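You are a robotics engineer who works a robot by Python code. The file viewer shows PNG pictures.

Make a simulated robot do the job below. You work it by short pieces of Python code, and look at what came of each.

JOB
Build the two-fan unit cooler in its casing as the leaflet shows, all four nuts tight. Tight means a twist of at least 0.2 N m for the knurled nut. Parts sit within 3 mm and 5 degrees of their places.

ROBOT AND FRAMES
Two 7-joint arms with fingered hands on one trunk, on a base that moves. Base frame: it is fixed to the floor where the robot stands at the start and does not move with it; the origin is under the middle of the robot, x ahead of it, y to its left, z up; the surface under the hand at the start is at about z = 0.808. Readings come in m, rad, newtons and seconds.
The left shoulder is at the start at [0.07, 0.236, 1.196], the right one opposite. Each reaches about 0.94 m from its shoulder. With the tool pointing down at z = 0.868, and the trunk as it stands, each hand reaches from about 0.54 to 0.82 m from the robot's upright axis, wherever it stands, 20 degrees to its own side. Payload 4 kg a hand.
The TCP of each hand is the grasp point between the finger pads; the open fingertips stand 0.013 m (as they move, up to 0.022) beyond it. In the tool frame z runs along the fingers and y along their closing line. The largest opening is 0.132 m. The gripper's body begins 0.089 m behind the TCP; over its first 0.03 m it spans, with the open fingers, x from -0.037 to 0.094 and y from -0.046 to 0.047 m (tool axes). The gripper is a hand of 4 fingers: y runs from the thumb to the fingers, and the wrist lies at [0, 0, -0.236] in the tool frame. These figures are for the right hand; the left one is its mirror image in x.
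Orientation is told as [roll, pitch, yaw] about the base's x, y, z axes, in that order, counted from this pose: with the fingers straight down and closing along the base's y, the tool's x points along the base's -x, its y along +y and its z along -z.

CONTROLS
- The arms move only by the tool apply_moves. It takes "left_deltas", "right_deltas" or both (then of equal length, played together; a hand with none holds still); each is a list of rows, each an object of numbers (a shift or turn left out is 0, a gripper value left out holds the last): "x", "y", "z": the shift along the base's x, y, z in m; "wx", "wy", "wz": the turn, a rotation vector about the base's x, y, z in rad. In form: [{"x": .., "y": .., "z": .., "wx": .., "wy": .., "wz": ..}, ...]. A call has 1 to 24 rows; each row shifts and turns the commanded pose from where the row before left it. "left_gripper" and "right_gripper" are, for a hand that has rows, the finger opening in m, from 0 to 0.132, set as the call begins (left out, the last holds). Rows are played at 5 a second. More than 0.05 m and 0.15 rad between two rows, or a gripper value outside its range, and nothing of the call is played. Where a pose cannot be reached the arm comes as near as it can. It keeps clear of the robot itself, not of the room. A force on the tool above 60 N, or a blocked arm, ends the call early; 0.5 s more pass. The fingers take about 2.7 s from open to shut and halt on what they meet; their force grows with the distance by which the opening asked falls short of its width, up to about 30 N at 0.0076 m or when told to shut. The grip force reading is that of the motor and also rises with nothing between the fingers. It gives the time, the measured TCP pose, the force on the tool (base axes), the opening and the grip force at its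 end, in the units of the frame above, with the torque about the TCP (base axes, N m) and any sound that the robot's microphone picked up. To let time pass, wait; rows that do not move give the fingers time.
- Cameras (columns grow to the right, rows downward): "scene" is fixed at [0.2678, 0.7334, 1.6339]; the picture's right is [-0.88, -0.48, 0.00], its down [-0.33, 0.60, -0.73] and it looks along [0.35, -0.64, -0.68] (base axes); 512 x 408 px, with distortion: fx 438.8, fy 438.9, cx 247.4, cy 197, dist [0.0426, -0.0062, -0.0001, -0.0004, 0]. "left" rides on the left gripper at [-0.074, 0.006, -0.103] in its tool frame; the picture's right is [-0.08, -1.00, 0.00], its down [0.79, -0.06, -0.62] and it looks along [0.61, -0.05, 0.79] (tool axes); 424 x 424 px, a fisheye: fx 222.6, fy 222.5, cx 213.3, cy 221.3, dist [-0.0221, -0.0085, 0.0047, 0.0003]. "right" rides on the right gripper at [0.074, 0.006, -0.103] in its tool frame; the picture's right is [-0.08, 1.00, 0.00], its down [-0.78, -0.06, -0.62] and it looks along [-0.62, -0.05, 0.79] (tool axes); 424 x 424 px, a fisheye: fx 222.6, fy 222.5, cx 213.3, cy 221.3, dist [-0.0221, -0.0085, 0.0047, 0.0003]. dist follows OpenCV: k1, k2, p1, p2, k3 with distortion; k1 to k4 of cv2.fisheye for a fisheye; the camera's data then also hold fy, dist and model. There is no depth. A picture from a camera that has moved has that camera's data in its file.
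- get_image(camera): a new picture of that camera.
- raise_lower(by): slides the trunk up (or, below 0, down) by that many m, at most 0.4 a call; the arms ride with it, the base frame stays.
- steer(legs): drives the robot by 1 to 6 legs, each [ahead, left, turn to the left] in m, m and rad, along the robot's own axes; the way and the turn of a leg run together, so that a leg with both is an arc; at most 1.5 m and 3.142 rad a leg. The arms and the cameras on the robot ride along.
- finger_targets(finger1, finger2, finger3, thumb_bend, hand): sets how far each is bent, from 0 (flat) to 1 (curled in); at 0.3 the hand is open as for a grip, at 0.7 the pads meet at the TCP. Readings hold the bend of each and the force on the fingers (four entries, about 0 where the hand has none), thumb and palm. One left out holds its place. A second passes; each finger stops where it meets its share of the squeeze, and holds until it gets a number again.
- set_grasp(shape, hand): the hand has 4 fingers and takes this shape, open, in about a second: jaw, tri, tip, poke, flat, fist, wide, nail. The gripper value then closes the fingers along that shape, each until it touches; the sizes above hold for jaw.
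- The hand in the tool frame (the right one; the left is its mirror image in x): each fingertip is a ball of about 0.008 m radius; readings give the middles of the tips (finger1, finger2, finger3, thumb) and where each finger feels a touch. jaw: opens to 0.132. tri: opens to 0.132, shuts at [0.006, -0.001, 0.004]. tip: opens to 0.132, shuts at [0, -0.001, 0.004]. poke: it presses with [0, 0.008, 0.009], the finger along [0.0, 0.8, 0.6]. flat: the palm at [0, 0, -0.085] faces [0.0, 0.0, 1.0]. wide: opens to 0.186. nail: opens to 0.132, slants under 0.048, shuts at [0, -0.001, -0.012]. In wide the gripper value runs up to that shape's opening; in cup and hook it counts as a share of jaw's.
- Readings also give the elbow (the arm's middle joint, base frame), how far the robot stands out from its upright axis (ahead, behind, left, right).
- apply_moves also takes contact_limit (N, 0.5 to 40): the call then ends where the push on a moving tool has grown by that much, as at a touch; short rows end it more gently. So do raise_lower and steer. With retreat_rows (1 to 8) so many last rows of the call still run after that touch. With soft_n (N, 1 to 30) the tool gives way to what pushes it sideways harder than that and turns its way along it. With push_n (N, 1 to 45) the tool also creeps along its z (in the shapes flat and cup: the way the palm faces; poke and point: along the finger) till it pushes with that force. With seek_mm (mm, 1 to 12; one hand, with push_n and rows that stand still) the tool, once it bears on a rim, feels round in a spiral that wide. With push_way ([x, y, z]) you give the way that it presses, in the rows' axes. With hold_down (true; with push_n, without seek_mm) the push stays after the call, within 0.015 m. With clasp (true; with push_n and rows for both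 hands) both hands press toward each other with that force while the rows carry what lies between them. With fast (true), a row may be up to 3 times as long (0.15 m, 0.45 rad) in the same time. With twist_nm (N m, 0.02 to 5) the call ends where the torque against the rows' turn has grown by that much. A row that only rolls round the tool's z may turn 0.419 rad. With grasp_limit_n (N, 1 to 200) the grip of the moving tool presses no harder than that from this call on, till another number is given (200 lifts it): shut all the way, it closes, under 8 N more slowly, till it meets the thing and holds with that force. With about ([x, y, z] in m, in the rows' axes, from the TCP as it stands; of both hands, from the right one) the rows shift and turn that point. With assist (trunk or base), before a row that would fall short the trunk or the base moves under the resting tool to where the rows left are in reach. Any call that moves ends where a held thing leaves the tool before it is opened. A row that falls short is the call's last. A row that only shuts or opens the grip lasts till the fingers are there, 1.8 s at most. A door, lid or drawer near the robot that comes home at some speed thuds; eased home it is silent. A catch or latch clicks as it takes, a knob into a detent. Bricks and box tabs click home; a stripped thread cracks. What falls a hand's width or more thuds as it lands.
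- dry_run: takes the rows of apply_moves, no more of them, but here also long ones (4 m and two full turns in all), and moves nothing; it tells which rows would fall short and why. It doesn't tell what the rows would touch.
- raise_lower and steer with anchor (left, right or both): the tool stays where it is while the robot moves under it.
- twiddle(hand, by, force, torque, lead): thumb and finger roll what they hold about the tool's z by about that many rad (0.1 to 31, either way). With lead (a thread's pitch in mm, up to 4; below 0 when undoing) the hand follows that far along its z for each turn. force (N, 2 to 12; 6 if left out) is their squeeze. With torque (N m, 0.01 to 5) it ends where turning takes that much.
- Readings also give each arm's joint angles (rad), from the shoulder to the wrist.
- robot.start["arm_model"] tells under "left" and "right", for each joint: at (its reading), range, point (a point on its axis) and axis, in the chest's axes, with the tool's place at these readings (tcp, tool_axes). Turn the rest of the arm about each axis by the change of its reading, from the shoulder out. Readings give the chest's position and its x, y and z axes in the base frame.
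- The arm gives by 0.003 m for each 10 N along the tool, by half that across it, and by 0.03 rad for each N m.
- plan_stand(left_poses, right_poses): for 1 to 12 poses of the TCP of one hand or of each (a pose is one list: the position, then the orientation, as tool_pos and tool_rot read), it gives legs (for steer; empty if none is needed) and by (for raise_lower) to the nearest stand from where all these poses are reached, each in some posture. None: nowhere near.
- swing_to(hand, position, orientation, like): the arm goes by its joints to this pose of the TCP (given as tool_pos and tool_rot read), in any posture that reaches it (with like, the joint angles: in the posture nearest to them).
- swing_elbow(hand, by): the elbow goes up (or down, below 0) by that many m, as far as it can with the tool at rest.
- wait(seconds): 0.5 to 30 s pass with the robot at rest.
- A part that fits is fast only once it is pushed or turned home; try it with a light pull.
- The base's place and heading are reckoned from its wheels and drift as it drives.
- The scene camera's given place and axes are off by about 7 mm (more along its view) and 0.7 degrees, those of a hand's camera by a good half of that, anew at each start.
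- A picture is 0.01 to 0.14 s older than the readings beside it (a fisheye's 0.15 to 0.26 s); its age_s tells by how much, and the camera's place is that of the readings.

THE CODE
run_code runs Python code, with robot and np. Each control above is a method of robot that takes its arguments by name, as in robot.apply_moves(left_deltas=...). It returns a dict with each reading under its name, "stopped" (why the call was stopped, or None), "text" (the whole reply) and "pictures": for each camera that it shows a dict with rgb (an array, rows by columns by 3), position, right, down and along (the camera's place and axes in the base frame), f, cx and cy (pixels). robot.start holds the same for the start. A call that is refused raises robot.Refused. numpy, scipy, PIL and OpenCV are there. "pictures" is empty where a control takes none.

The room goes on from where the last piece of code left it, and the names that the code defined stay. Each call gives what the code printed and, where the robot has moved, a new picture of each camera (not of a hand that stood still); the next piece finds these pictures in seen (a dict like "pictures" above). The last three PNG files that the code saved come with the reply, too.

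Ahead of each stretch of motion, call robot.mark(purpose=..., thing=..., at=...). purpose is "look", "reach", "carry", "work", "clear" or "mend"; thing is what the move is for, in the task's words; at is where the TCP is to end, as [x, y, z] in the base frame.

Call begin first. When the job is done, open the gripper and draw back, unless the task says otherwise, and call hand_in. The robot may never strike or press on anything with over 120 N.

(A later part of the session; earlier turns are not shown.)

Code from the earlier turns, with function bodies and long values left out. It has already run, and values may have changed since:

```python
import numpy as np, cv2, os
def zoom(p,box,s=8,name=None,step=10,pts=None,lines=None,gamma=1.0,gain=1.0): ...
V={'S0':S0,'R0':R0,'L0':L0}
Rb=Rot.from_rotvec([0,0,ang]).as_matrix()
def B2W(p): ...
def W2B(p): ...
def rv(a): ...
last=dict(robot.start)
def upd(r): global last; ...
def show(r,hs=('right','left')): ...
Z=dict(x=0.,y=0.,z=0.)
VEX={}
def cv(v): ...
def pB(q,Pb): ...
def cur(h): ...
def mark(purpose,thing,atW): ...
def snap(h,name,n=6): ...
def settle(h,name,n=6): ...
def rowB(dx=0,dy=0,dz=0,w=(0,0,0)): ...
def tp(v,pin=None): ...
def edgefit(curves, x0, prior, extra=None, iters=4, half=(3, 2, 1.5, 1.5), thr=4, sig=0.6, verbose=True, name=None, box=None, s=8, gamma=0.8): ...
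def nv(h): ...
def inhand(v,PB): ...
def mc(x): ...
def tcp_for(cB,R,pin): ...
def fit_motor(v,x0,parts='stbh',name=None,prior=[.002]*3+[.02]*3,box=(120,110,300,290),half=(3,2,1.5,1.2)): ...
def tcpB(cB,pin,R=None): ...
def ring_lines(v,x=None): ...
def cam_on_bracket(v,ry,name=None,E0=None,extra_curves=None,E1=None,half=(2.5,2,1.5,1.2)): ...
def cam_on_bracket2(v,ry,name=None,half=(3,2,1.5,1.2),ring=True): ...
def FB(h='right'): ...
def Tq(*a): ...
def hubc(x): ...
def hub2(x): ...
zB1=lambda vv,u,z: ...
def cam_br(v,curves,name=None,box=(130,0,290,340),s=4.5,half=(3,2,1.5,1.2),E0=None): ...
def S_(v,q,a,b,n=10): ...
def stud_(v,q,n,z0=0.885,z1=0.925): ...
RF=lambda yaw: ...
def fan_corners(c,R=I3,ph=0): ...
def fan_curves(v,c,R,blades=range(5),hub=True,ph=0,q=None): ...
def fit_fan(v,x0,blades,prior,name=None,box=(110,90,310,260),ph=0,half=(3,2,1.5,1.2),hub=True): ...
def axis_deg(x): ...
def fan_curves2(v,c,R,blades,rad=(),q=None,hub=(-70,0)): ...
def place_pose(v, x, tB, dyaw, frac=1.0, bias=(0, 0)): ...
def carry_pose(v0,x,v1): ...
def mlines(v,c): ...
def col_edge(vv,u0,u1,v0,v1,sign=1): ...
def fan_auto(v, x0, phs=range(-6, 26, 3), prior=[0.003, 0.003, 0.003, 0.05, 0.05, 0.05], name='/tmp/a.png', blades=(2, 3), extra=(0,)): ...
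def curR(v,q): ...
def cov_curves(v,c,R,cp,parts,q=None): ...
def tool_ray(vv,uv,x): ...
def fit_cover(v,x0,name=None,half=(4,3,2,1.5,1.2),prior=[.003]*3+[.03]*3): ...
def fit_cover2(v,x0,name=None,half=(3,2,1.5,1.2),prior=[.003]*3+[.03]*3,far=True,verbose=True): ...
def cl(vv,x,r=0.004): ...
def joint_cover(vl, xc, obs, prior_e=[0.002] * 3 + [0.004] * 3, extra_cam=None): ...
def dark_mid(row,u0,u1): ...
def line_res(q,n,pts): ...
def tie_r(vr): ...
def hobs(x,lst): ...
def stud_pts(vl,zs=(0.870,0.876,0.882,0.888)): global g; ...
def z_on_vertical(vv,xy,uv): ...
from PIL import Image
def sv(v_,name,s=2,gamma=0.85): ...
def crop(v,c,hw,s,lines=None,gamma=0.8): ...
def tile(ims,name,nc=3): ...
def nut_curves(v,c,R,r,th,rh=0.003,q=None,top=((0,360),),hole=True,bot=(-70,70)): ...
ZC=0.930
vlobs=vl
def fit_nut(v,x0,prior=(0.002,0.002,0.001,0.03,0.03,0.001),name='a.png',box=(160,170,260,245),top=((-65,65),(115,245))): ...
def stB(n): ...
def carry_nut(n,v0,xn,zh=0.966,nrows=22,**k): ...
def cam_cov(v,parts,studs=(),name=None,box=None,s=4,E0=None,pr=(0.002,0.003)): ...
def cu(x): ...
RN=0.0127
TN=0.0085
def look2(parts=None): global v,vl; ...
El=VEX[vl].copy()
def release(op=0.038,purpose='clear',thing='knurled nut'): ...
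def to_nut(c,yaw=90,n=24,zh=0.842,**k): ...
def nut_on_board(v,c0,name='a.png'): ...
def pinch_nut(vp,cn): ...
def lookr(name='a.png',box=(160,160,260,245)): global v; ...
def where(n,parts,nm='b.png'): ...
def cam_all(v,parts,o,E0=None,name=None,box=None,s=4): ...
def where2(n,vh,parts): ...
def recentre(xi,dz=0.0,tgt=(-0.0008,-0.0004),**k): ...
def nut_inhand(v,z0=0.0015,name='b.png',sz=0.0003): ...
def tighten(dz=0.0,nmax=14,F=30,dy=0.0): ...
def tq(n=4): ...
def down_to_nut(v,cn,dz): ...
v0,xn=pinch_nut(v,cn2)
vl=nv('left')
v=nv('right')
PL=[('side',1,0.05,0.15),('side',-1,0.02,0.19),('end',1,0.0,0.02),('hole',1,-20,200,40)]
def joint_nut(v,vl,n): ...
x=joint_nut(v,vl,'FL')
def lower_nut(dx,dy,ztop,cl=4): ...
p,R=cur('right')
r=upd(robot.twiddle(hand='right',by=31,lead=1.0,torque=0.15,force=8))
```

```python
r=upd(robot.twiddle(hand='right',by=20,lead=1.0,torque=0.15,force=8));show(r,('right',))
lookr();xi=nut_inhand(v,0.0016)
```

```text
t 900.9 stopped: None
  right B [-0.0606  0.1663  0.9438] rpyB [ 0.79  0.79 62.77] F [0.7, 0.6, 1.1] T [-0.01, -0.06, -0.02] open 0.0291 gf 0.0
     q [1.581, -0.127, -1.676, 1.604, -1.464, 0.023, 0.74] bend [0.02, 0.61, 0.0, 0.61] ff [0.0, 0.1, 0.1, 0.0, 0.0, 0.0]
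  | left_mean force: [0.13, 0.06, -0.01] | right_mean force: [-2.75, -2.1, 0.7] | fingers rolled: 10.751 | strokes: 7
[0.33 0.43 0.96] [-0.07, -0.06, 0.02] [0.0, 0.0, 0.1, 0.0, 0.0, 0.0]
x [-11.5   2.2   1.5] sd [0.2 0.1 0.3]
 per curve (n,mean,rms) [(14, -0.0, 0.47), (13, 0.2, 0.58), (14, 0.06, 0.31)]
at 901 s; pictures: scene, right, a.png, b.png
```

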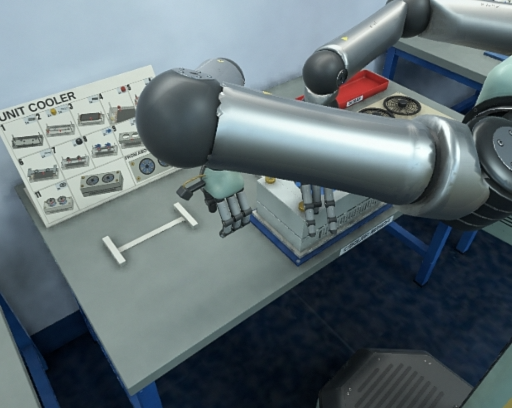

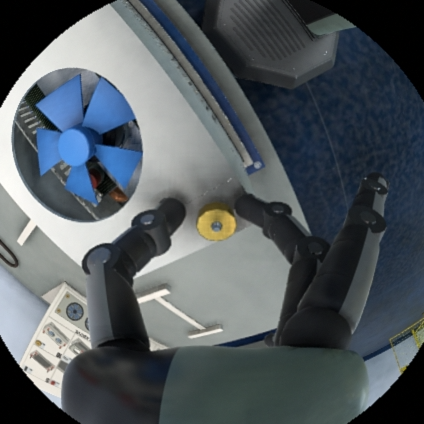

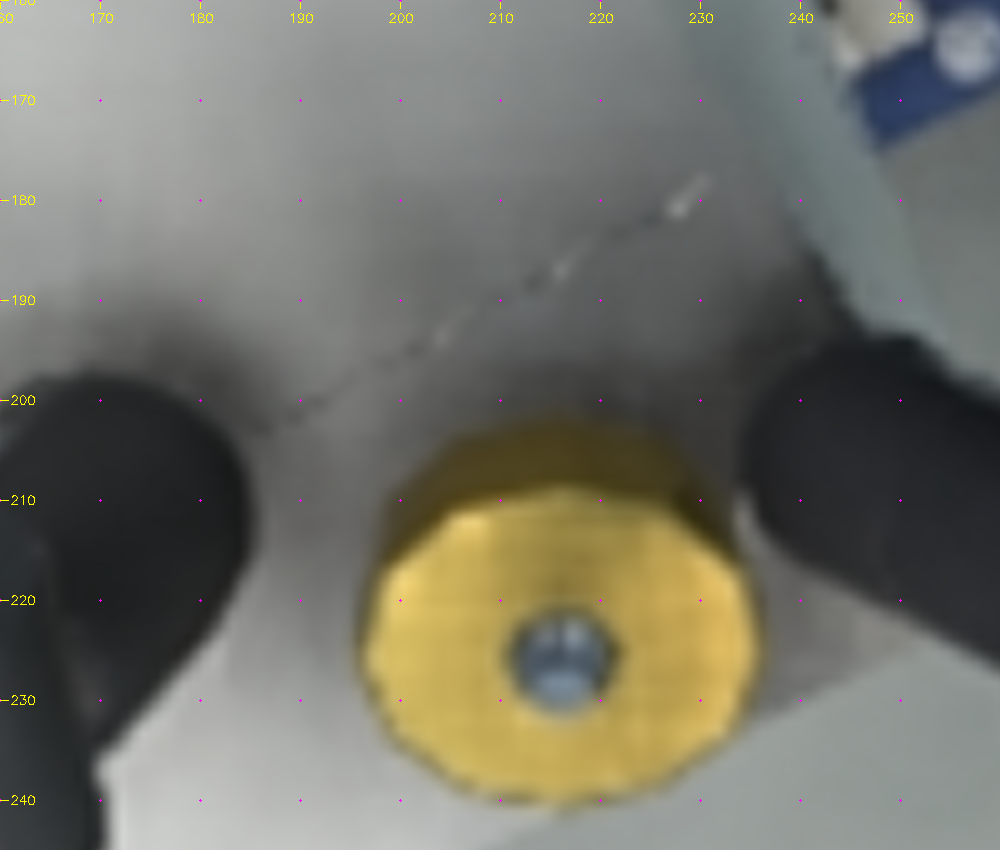

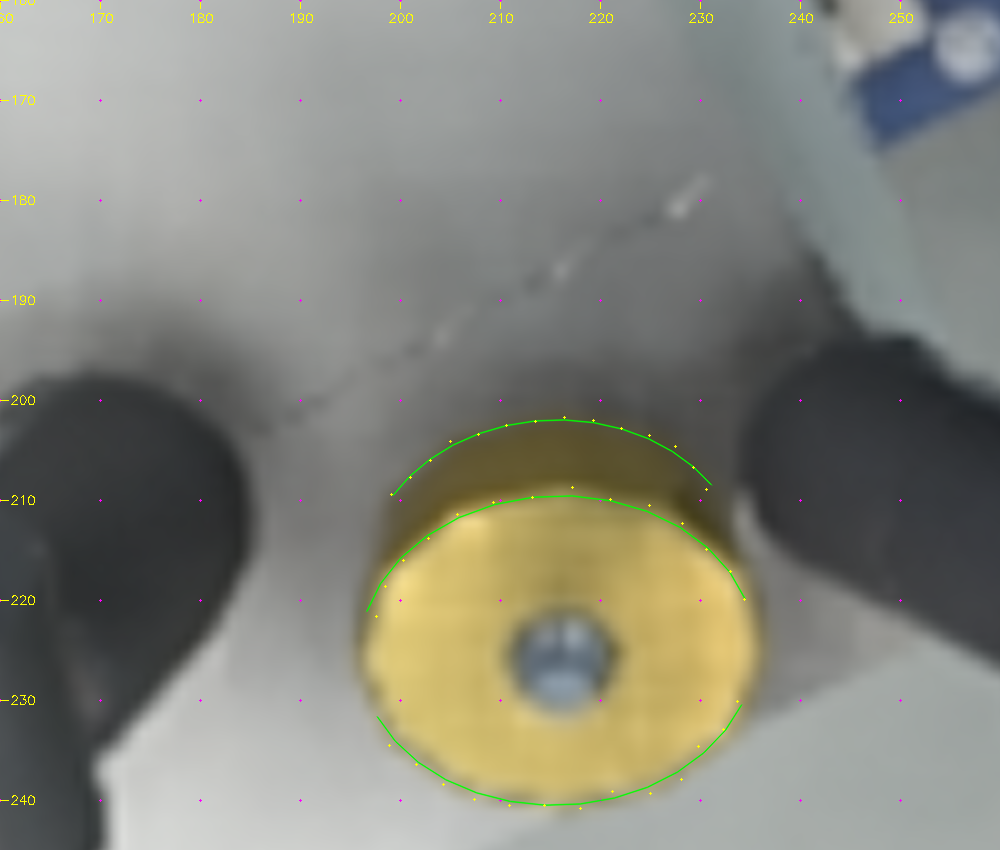

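```python
p,R=cur('right');dx_,dy_=xi[0]+0.0005,xi[1]+0.0004
f=lambda a,b:Rb.T@(R@np.array([a,b,0]))
d1,d2,d3=f(dx_*0.25,dy_*0.9),f(dx_*0.45,dy_*0.1),f(dx_*0.3,0)
mark('mend','knurled nut',p+Rb@(d1+d2+d3))
r=upd(robot.apply_moves(right_deltas=[rowB(d1[0],d1[1],0.0008),rowB(d2[0],d2[1],0),rowB(d3[0],d3[1],-0.0005)]));show(r,('right',))
lookr();xi=nut_inhand(v,0.0016)
```

```text
t 902.5 stopped: None
  right B [-0.0595  0.1786  0.9429] rpyB [ 0.88  0.8  62.78] F [0.8, -0.3, 0.8] T [-0.02, -0.01, 0.0] open 0.029 gf 0.2
     q [1.642, -0.166, -1.749, 1.573, -1.379, 0.087, 0.749] bend [0.02, 0.61, 0.0, 0.61] ff [0.0, 0.1, 0.0, 0.1, 0.1, 0.0]
  | right joints allow a turn about the tool's z of: [2.269, -4.014]
[ 0.15  0.11 -0.21] [0.02, 0.01, 0.01] [0.0, 0.1, 0.1, 0.0, 0.0, 0.0]
x [-0.5 -0.5  1.6] sd [0.2 0.1 0.3]
 per curve (n,mean,rms) [(13, -0.08, 0.31), (14, -0.04, 0.68), (14, 0.08, 0.35)]
at 903 s; pictures: scene, right, a.png, b.png
```

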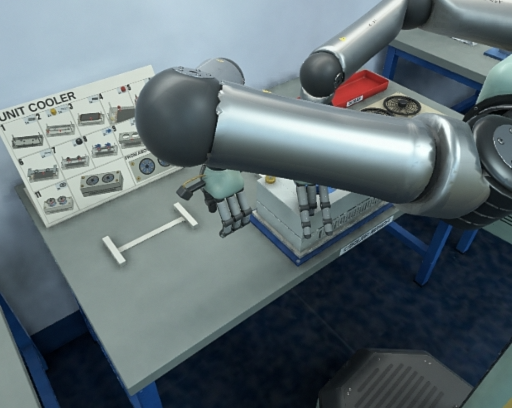

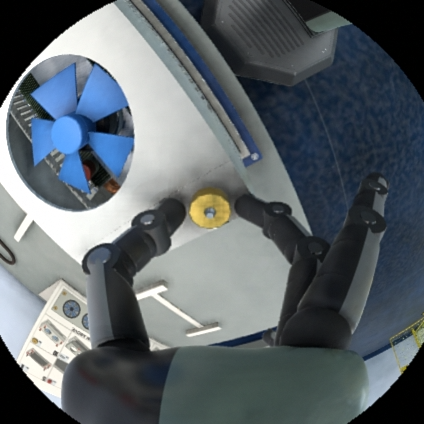

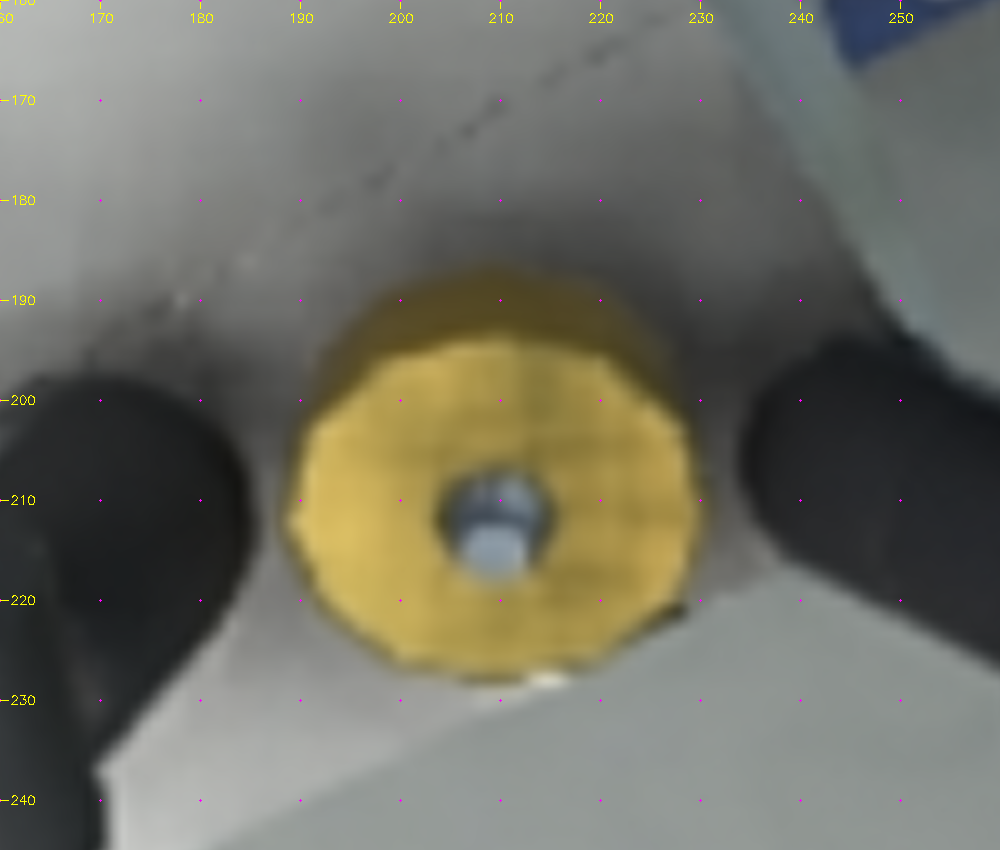

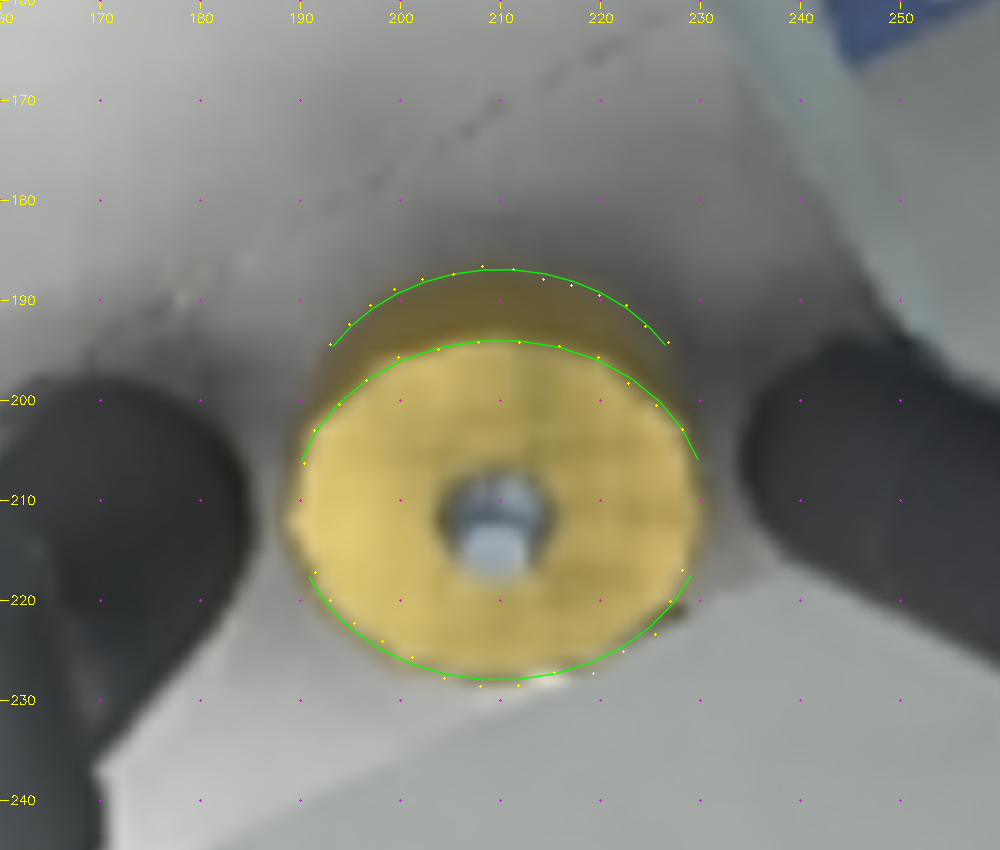

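```python
def tighten(dz=0.0,nmax=18,F=30,dy=0.0,nm=0.33):
    p,R=cur('right');mark('work','knurled nut',p);d=Rb.T@(R@np.array([0,dy,0]))
    r=upd(robot.apply_moves(right_deltas=[rowB(d[0],d[1],dz)]+[Z]*4,right_gripper=0.0,grasp_limit_n=F));show(r,('right',));print(FB())
    ff=last['right_finger forces']
    if min(ff[1],ff[4])<15 or max(ff[0],ff[2])>0.8 or abs(FB()[2])>4 or np.hypot(*FB()[:2])>4.5: print('check grip');lookr();return
    r=upd(robot.apply_moves(right_deltas=[rowB(w=(0,0,-0.045))]*nmax,twist_nm=nm));show(r,('right',))
    lookr()
tighten()
```

```text
t 904.3 stopped: None
  right B [-0.059   0.1781  0.9427] rpyB [ 0.87  0.93 62.81] F [-3.2, -2.5, -0.6] T [0.01, 0.03, 0.03] open 0.0187 gf 30.3
     q [1.641, -0.164, -1.751, 1.573, -1.381, 0.087, 0.747] bend [0.14, 0.66, 0.15, 0.64] ff [0.1, 27.0, 0.0, 0.1, 27.4, 0.0]
  | left_mean force: [0.32, 0.0, -0.17] | right_mean force: [-1.09, -0.61, 0.05] | right_touch: [-, [-0.0012, 0.0122, 0.0048], -, [-0.0008, -0.0123, 0.0036]] | right joints allow a turn about the tool's z of: [2.269, -4.014]
[-0.74 -1.    0.05]
t 909.9 stopped: None
  right B [-0.0713  0.1768  0.9421] rpyB [ 0.71  1.67 16.89] F [-23.1, 2.2, -0.3] T [0.06, 0.11, 0.01] open 0.0127 gf 30.0
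     q [1.758, -0.176, -1.862, 1.634, -1.22, 0.192, 1.625] bend [0.22, 0.71, 0.26, 0.66] ff [0.0, 24.7, 0.0, 0.0, 23.5, 0.0]
  | right_touch: [-, [-0.0033, 0.006, 0.0041], -, [-0.0031, -0.0095, 0.0003]] | right joints allow a turn about the tool's z of: [1.396, -2.967]
[-22.48  -7.86  -1.11] [0.02, 0.06, 0.0] [0.0, 24.9, 0.1, 0.0, 23.2, 0.0]
at 910 s; pictures: scene, right, a.png
```

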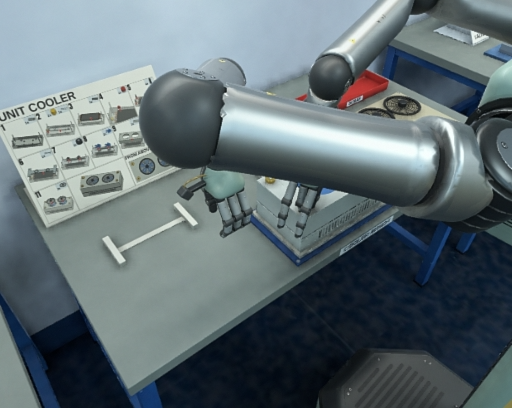

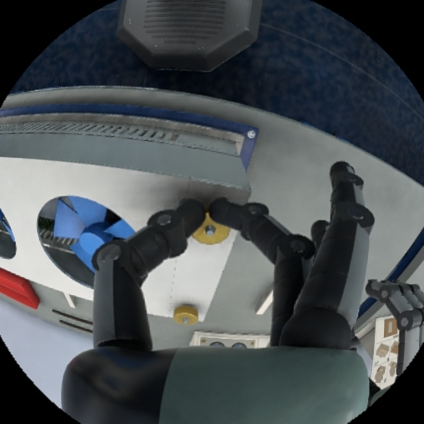

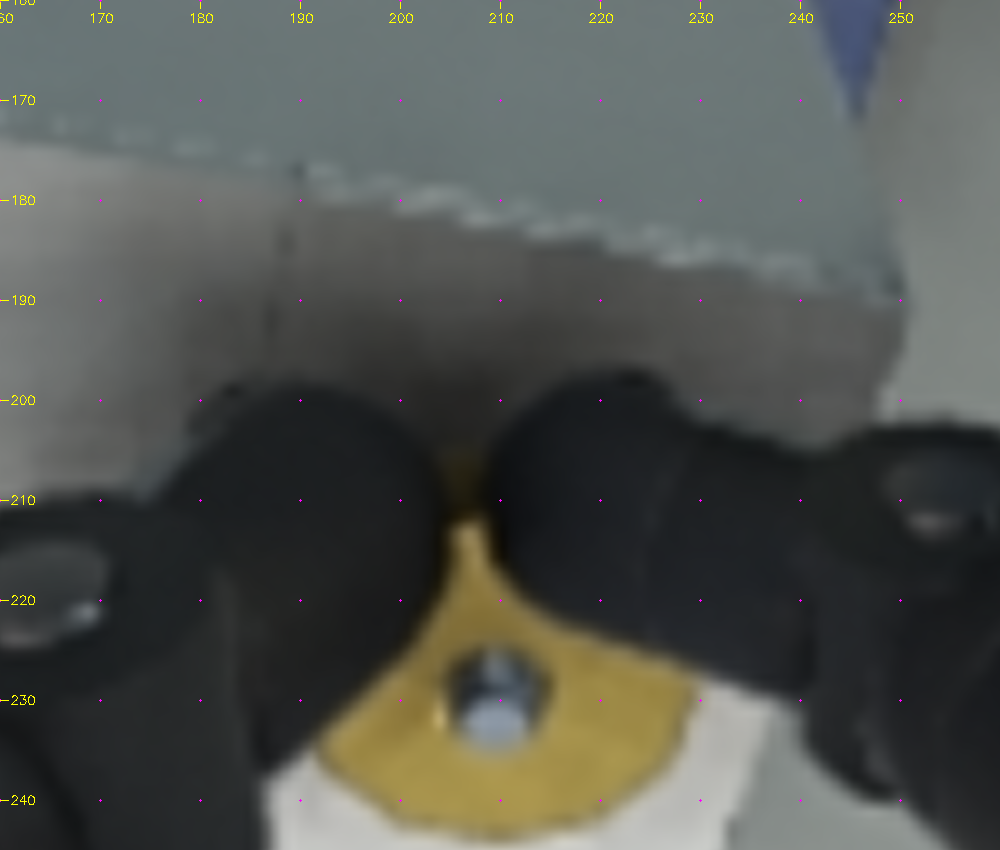

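```python
p,R=cur('right');mark('mend','knurled nut',B2W(stB('FL')))
r=upd(robot.apply_moves(right_deltas=[rowB(dz=0.0005),Z,Z],right_gripper=0.031));show(r,('right',))
lookr();xi=nut_inhand(v,0.0018)
vl=nv('left');snap('left',vl);VEX[vl]=El.copy();zoom(V[vl],(120,280,280,345),8,'c.png')
```

```text
t 913.1 stopped: None
  right B [-0.0586  0.1778  0.9427] rpyB [ 0.64  0.85 16.13] F [0.1, -0.3, 0.6] T [0.02, -0.01, 0.03] open 0.0311 gf 0.0
     q [1.761, -0.173, -1.857, 1.623, -1.227, 0.182, 1.623] bend [0.01, 0.6, 0.02, 0.61] ff [0.0, 0.0, 0.0, 0.0, 0.1, 0.0]
  | left_mean force: [-0.07, 0.17, 0.06] | right_mean force: [-0.03, -0.26, 0.01] | right joints allow a turn about the tool's z of: [1.396, -2.967]
[-0.12 -0.15  0.03] [-0.02, 0.0, 0.0] [0.0, 0.0, 0.1, 0.0, 0.0, 0.1]
x [-0.4 -0.   1.7] sd [0.2 0.1 0.3]
 per curve (n,mean,rms) [(14, 0.12, 0.22), (14, 0.13, 0.26), (13, -0.04, 0.42)]
at 914 s; pictures: scene, right, a.png, b.png, c.png
```

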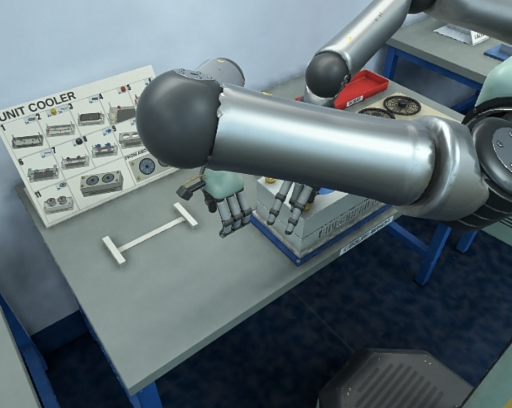

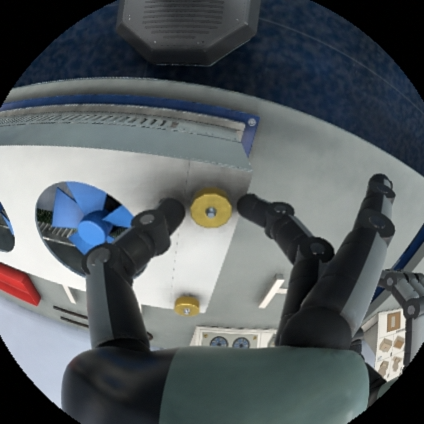

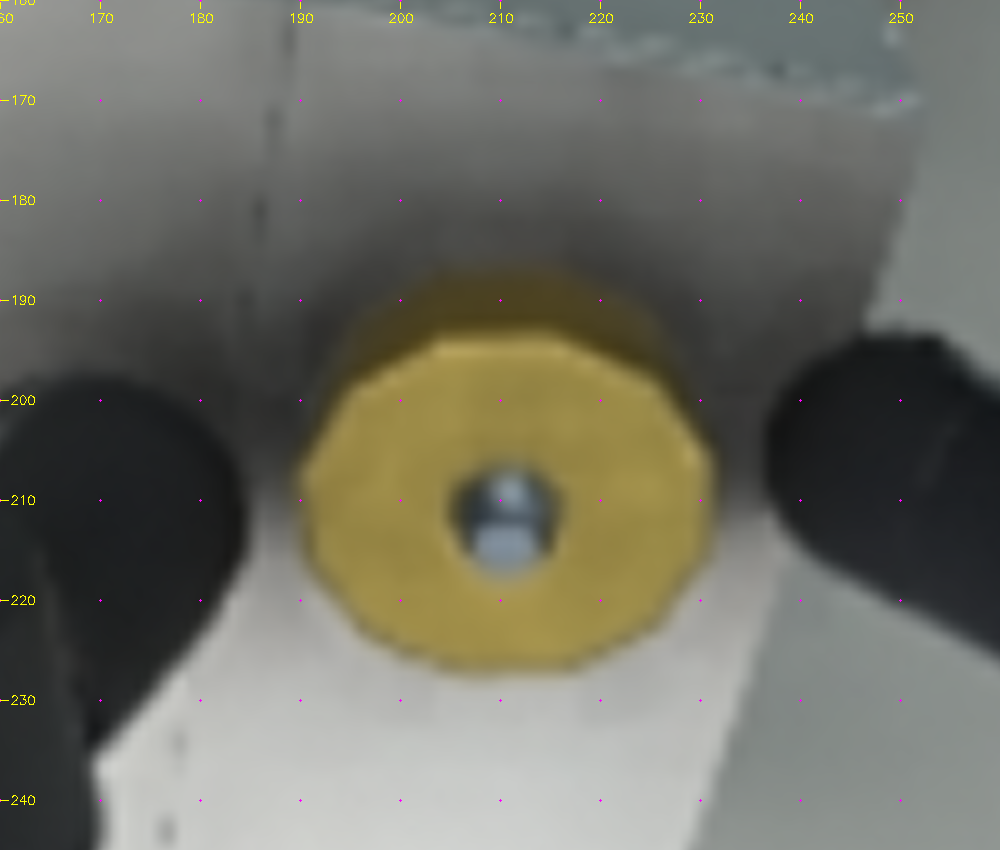

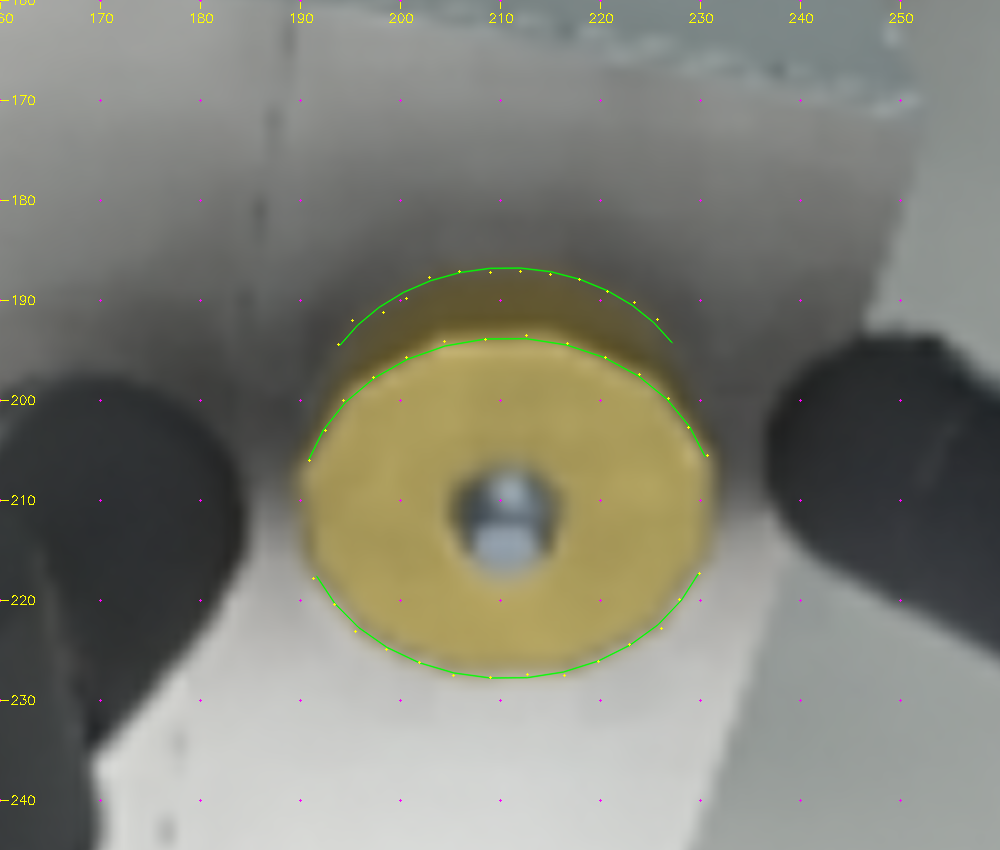

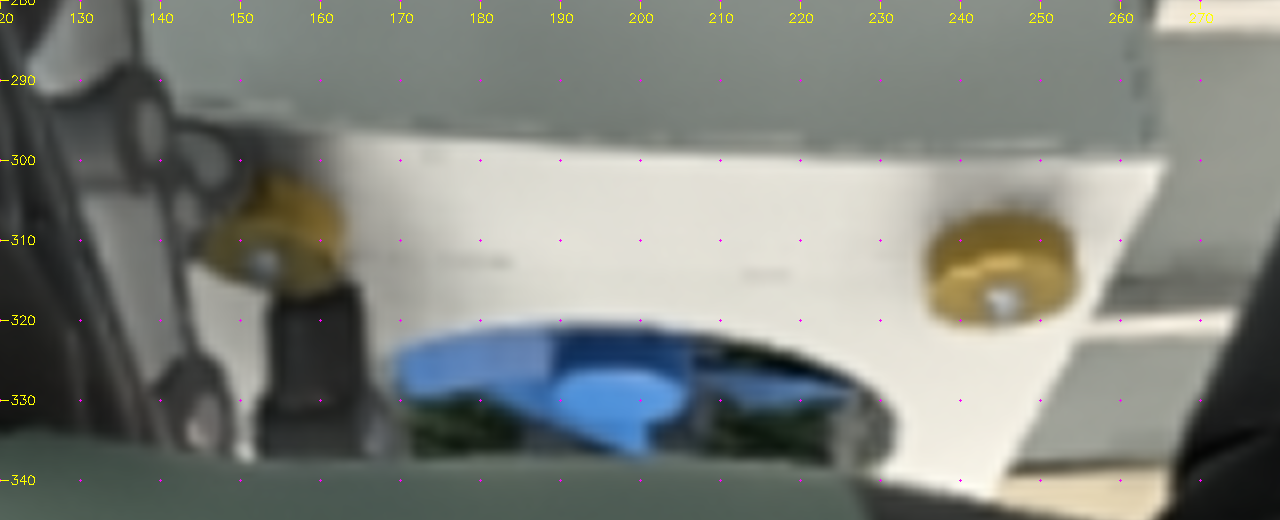

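```python
vlp=[k for k in V if k[0]=='L'];print(vlp[-12:],vlobs)
a_=zoom(V[vlobs],(120,210,290,345),6);b_=zoom(V[vl],(120,210,290,345),6)
Image.fromarray(np.vstack([a_,b_])).save('a.png')
vs=nv('scene');snap('scene',vs);VEX[vs]=VEX['S15'].copy()
a_=zoom(V['S25'],(235,165,345,275),8);b_=zoom(V[vs],(235,165,345,275),8)
Image.fromarray(np.hstack([a_,b_])).save('b.png')
```

```text
['L51', 'L52', 'L53', 'L54', 'L55', 'L56', 'L57', 'L58', 'L59', 'L60', 'L61', 'L62'] L52
at 914 s; pictures: a.png, b.png
```

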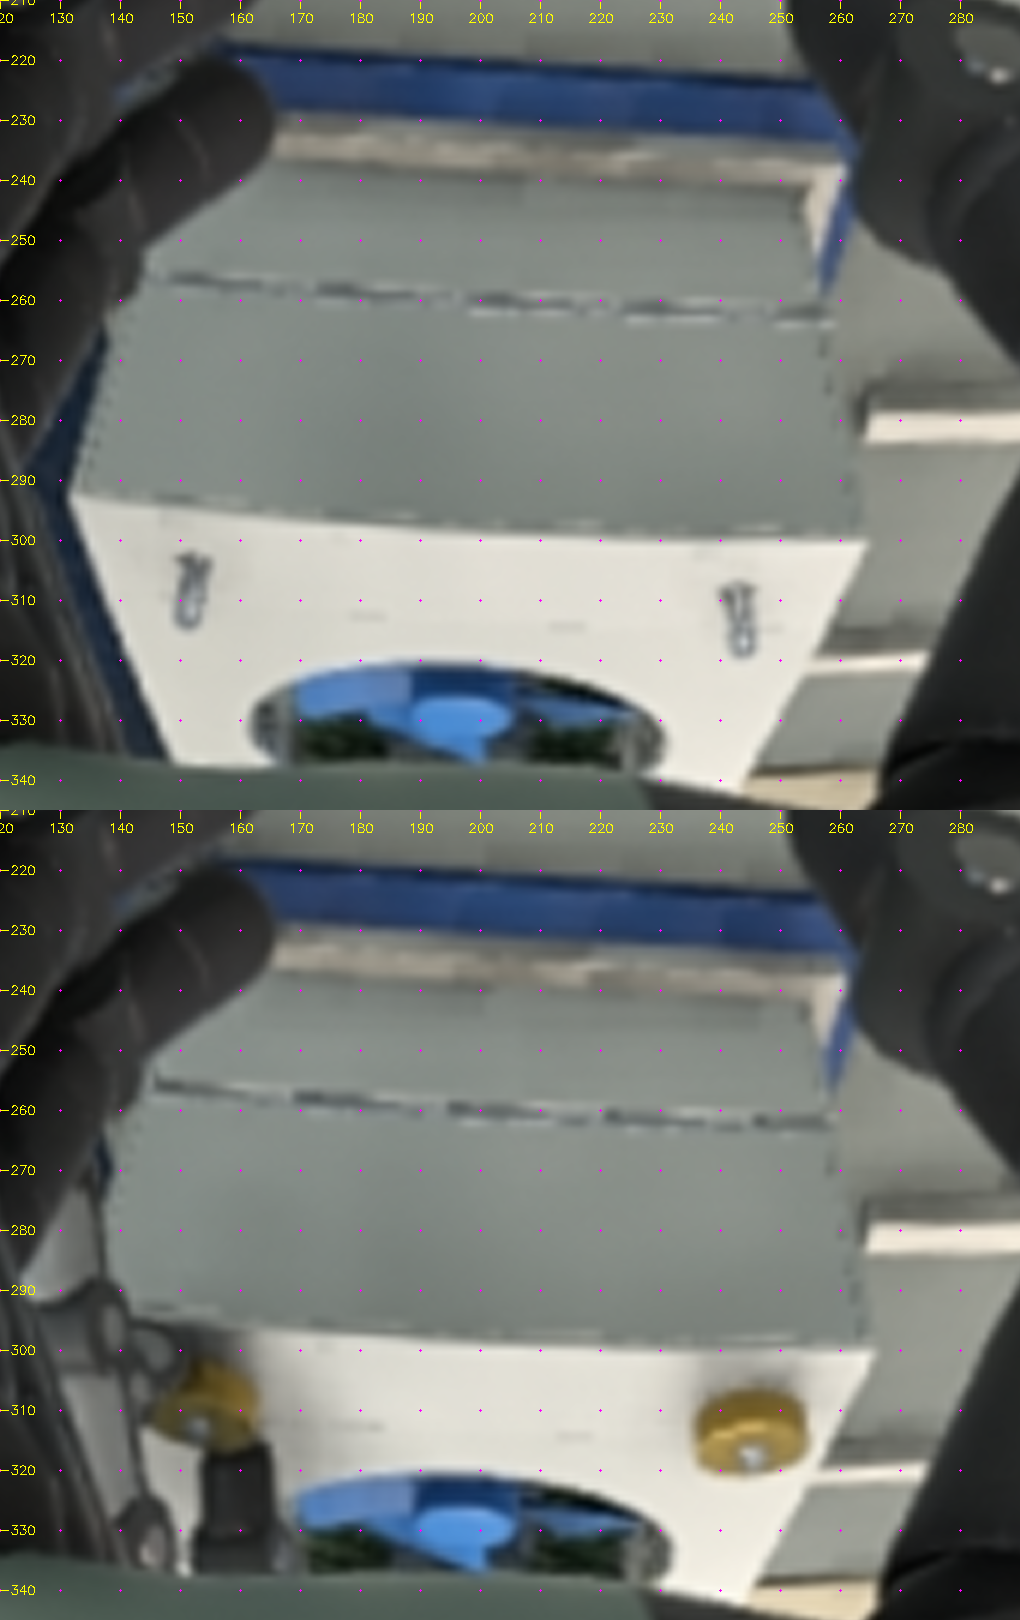

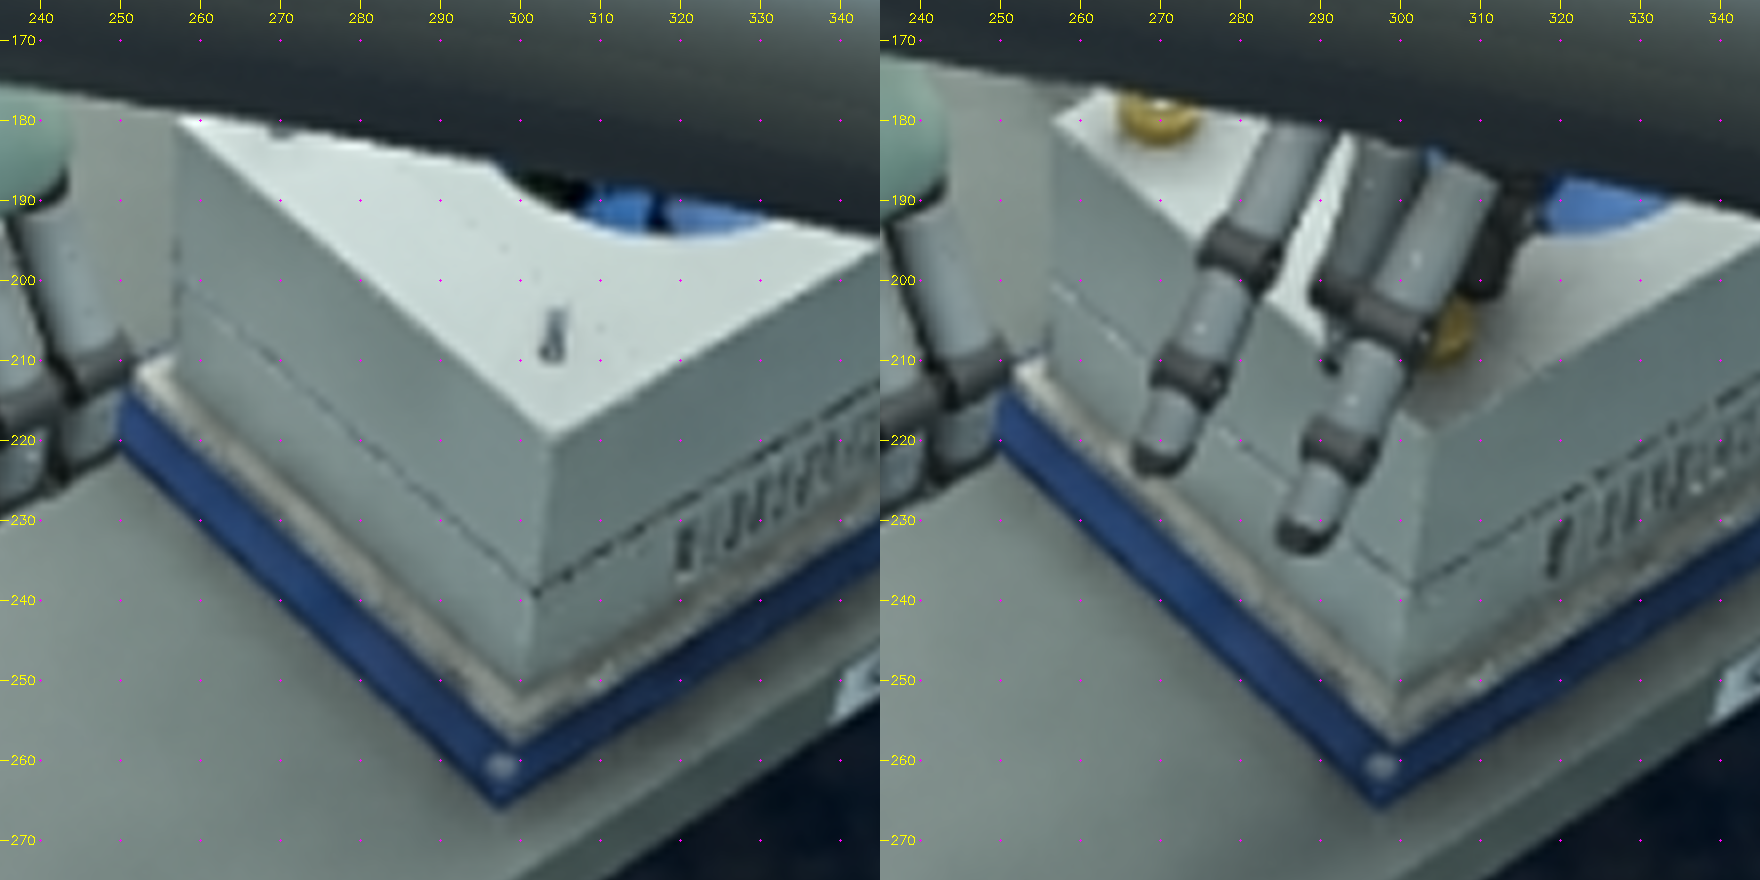

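```python
recentre(xi,-0.0004,tgt=(0.0009,-0.0004))
lookr();xi=nut_inhand(v,0.0015)
```

```text
shift [ 0.0011  0.0007 -0.    ]
t 914.3 stopped: None
  right B [-0.0571  0.179   0.944 ] rpyB [ 0.64  0.82 16.3 ] F [-0.1, -0.5, -0.7] T [-0.01, 0.03, -0.03] open 0.0311 gf 0.0
     q [1.763, -0.176, -1.857, 1.616, -1.229, 0.185, 1.618] bend [0.01, 0.6, 0.02, 0.61] ff [0.0, 0.0, 0.0, 0.0, 0.0, 0.1]
  | right joints allow a turn about the tool's z of: [1.396, -2.967]
[ 0.39 -0.23 -0.34] [-0.01, -0.01, 0.02] [0.0, 0.0, 0.1, 0.0, 0.0, 0.0]
x [ 1.9 -1.1  1.5] sd [0.2 0.1 0.3]
 per curve (n,mean,rms) [(14, 0.15, 0.29), (14, 0.02, 0.22), (14, -0.15, 0.39)]
at 915 s; pictures: scene, a.png, b.png
```

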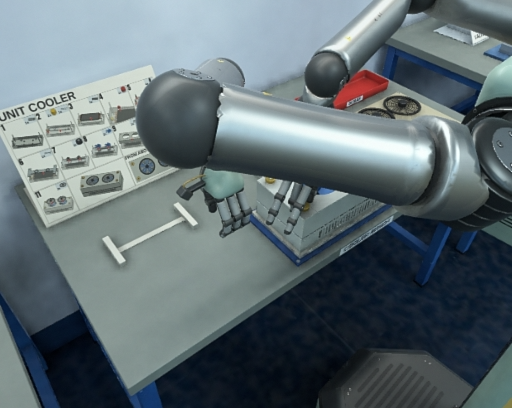

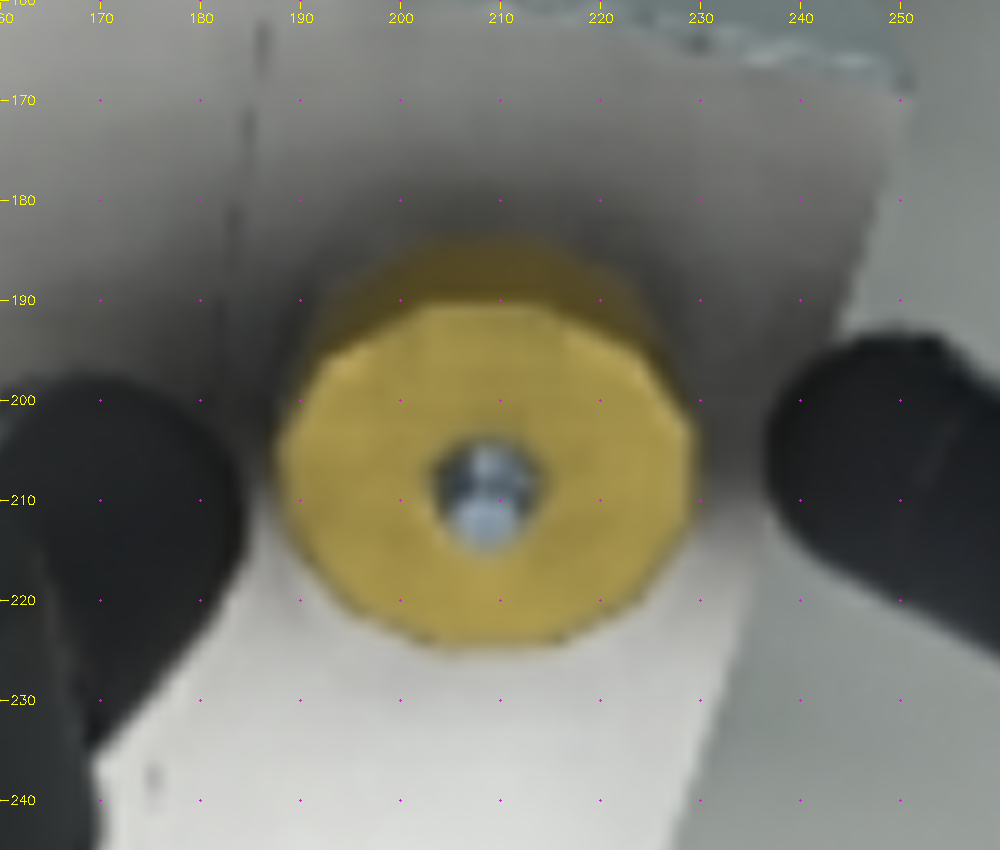

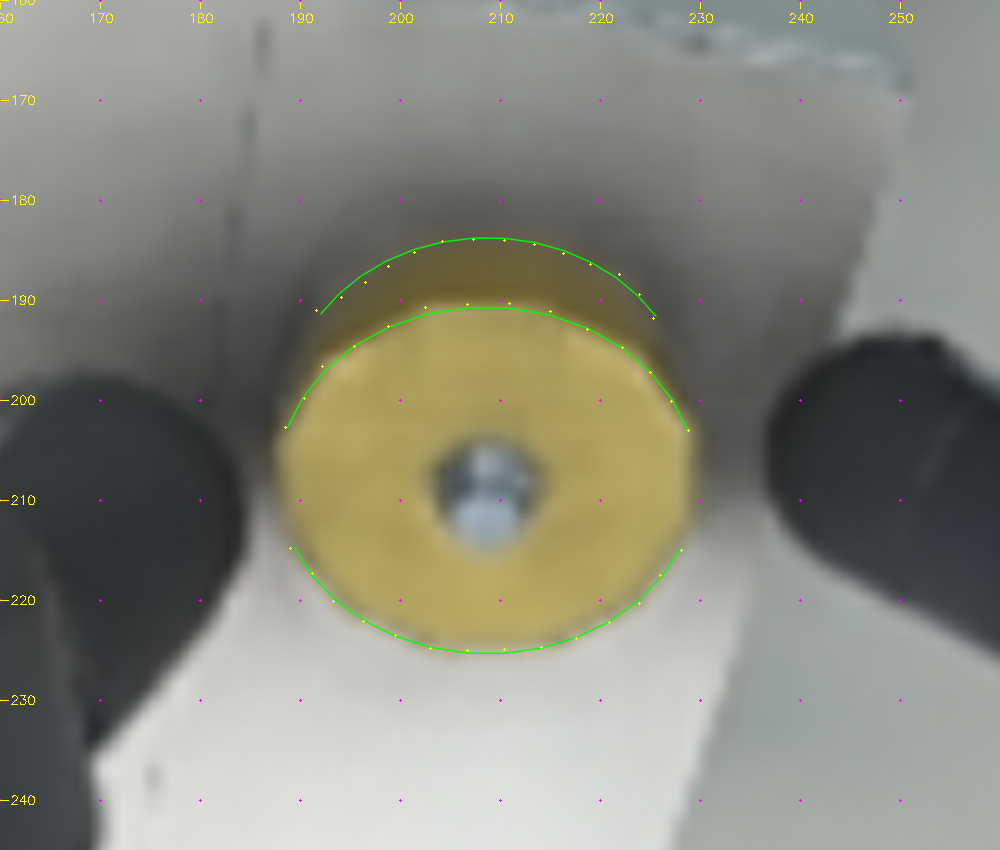

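```python
def firm(dz=0.0,dx=0.0,dy=0.0,F=26):
    p,R=cur('right');mark('work','knurled nut',p);d=Rb.T@(R@np.array([dx,dy,0]))
    r=upd(robot.apply_moves(right_deltas=[rowB(d[0],d[1],dz)]+[Z]*4,right_gripper=0.0,grasp_limit_n=F));show(r,('right',));print('F tool',Ft())
def Ft():
    p,R=cur('right');return (R.T@np.array(last['right_mean force'])).round(1)
def turn(n,nm):
    r=upd(robot.apply_moves(right_deltas=[rowB(w=(0,0,-0.045))]*n,twist_nm=nm));show(r,('right',));lookr();print('F tool',Ft())
firm(dz=-0.0012,dy=-0.0004)
if np.hypot(*Ft()[:2])<5 and abs(Ft()[2])<5: turn(6,0.3)
else: lookr()
```

```text
t 916.3 stopped: None
  right B [-0.0574  0.1782  0.9432] rpyB [ 0.61  0.88 16.05] F [0.2, -1.3, 0.8] T [0.03, -0.02, -0.08] open 0.0173 gf 26.1
     q [1.759, -0.175, -1.859, 1.618, -1.227, 0.18, 1.621] bend [0.1, 0.66, 0.1, 0.65] ff [0.0, 22.4, 0.1, 0.0, 23.2, 0.0]
  | left_mean force: [0.16, -0.22, -0.13] | right_mean force: [0.25, -0.21, 0.06] | right_touch: [-, [0.0001, 0.0122, 0.0053], -, [-0.0019, -0.0122, 0.0034]] | right joints allow a turn about the tool's z of: [1.396, -2.967]
F tool [-0.3 -0.2 -0.1]
t 917.9 stopped: None
  right B [-0.0583  0.1795  0.9419] rpyB [0.91 0.86 1.07] F [0.6, 0.2, -0.1] T [0.04, -0.01, 0.05] open 0.0169 gf 25.8
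     q [1.78, -0.173, -1.878, 1.635, -1.194, 0.188, 1.901] bend [0.26, 0.68, 0.27, 0.65] ff [0.1, 22.5, 0.1, 0.0, 21.5, 0.1]
  | right_touch: [-, [0.0001, 0.0118, 0.0038], -, [0.0002, -0.012, 0.0018]] | right joints allow a turn about the tool's z of: [1.222, -2.793]
[ 0.79  1.15 -0.19] [0.04, -0.02, 0.04] [0.0, 22.6, 0.1, 0.0, 21.5, 0.0]
F tool [-0.8  1.1  0.2]
at 918 s; pictures: scene, right, a.png
```

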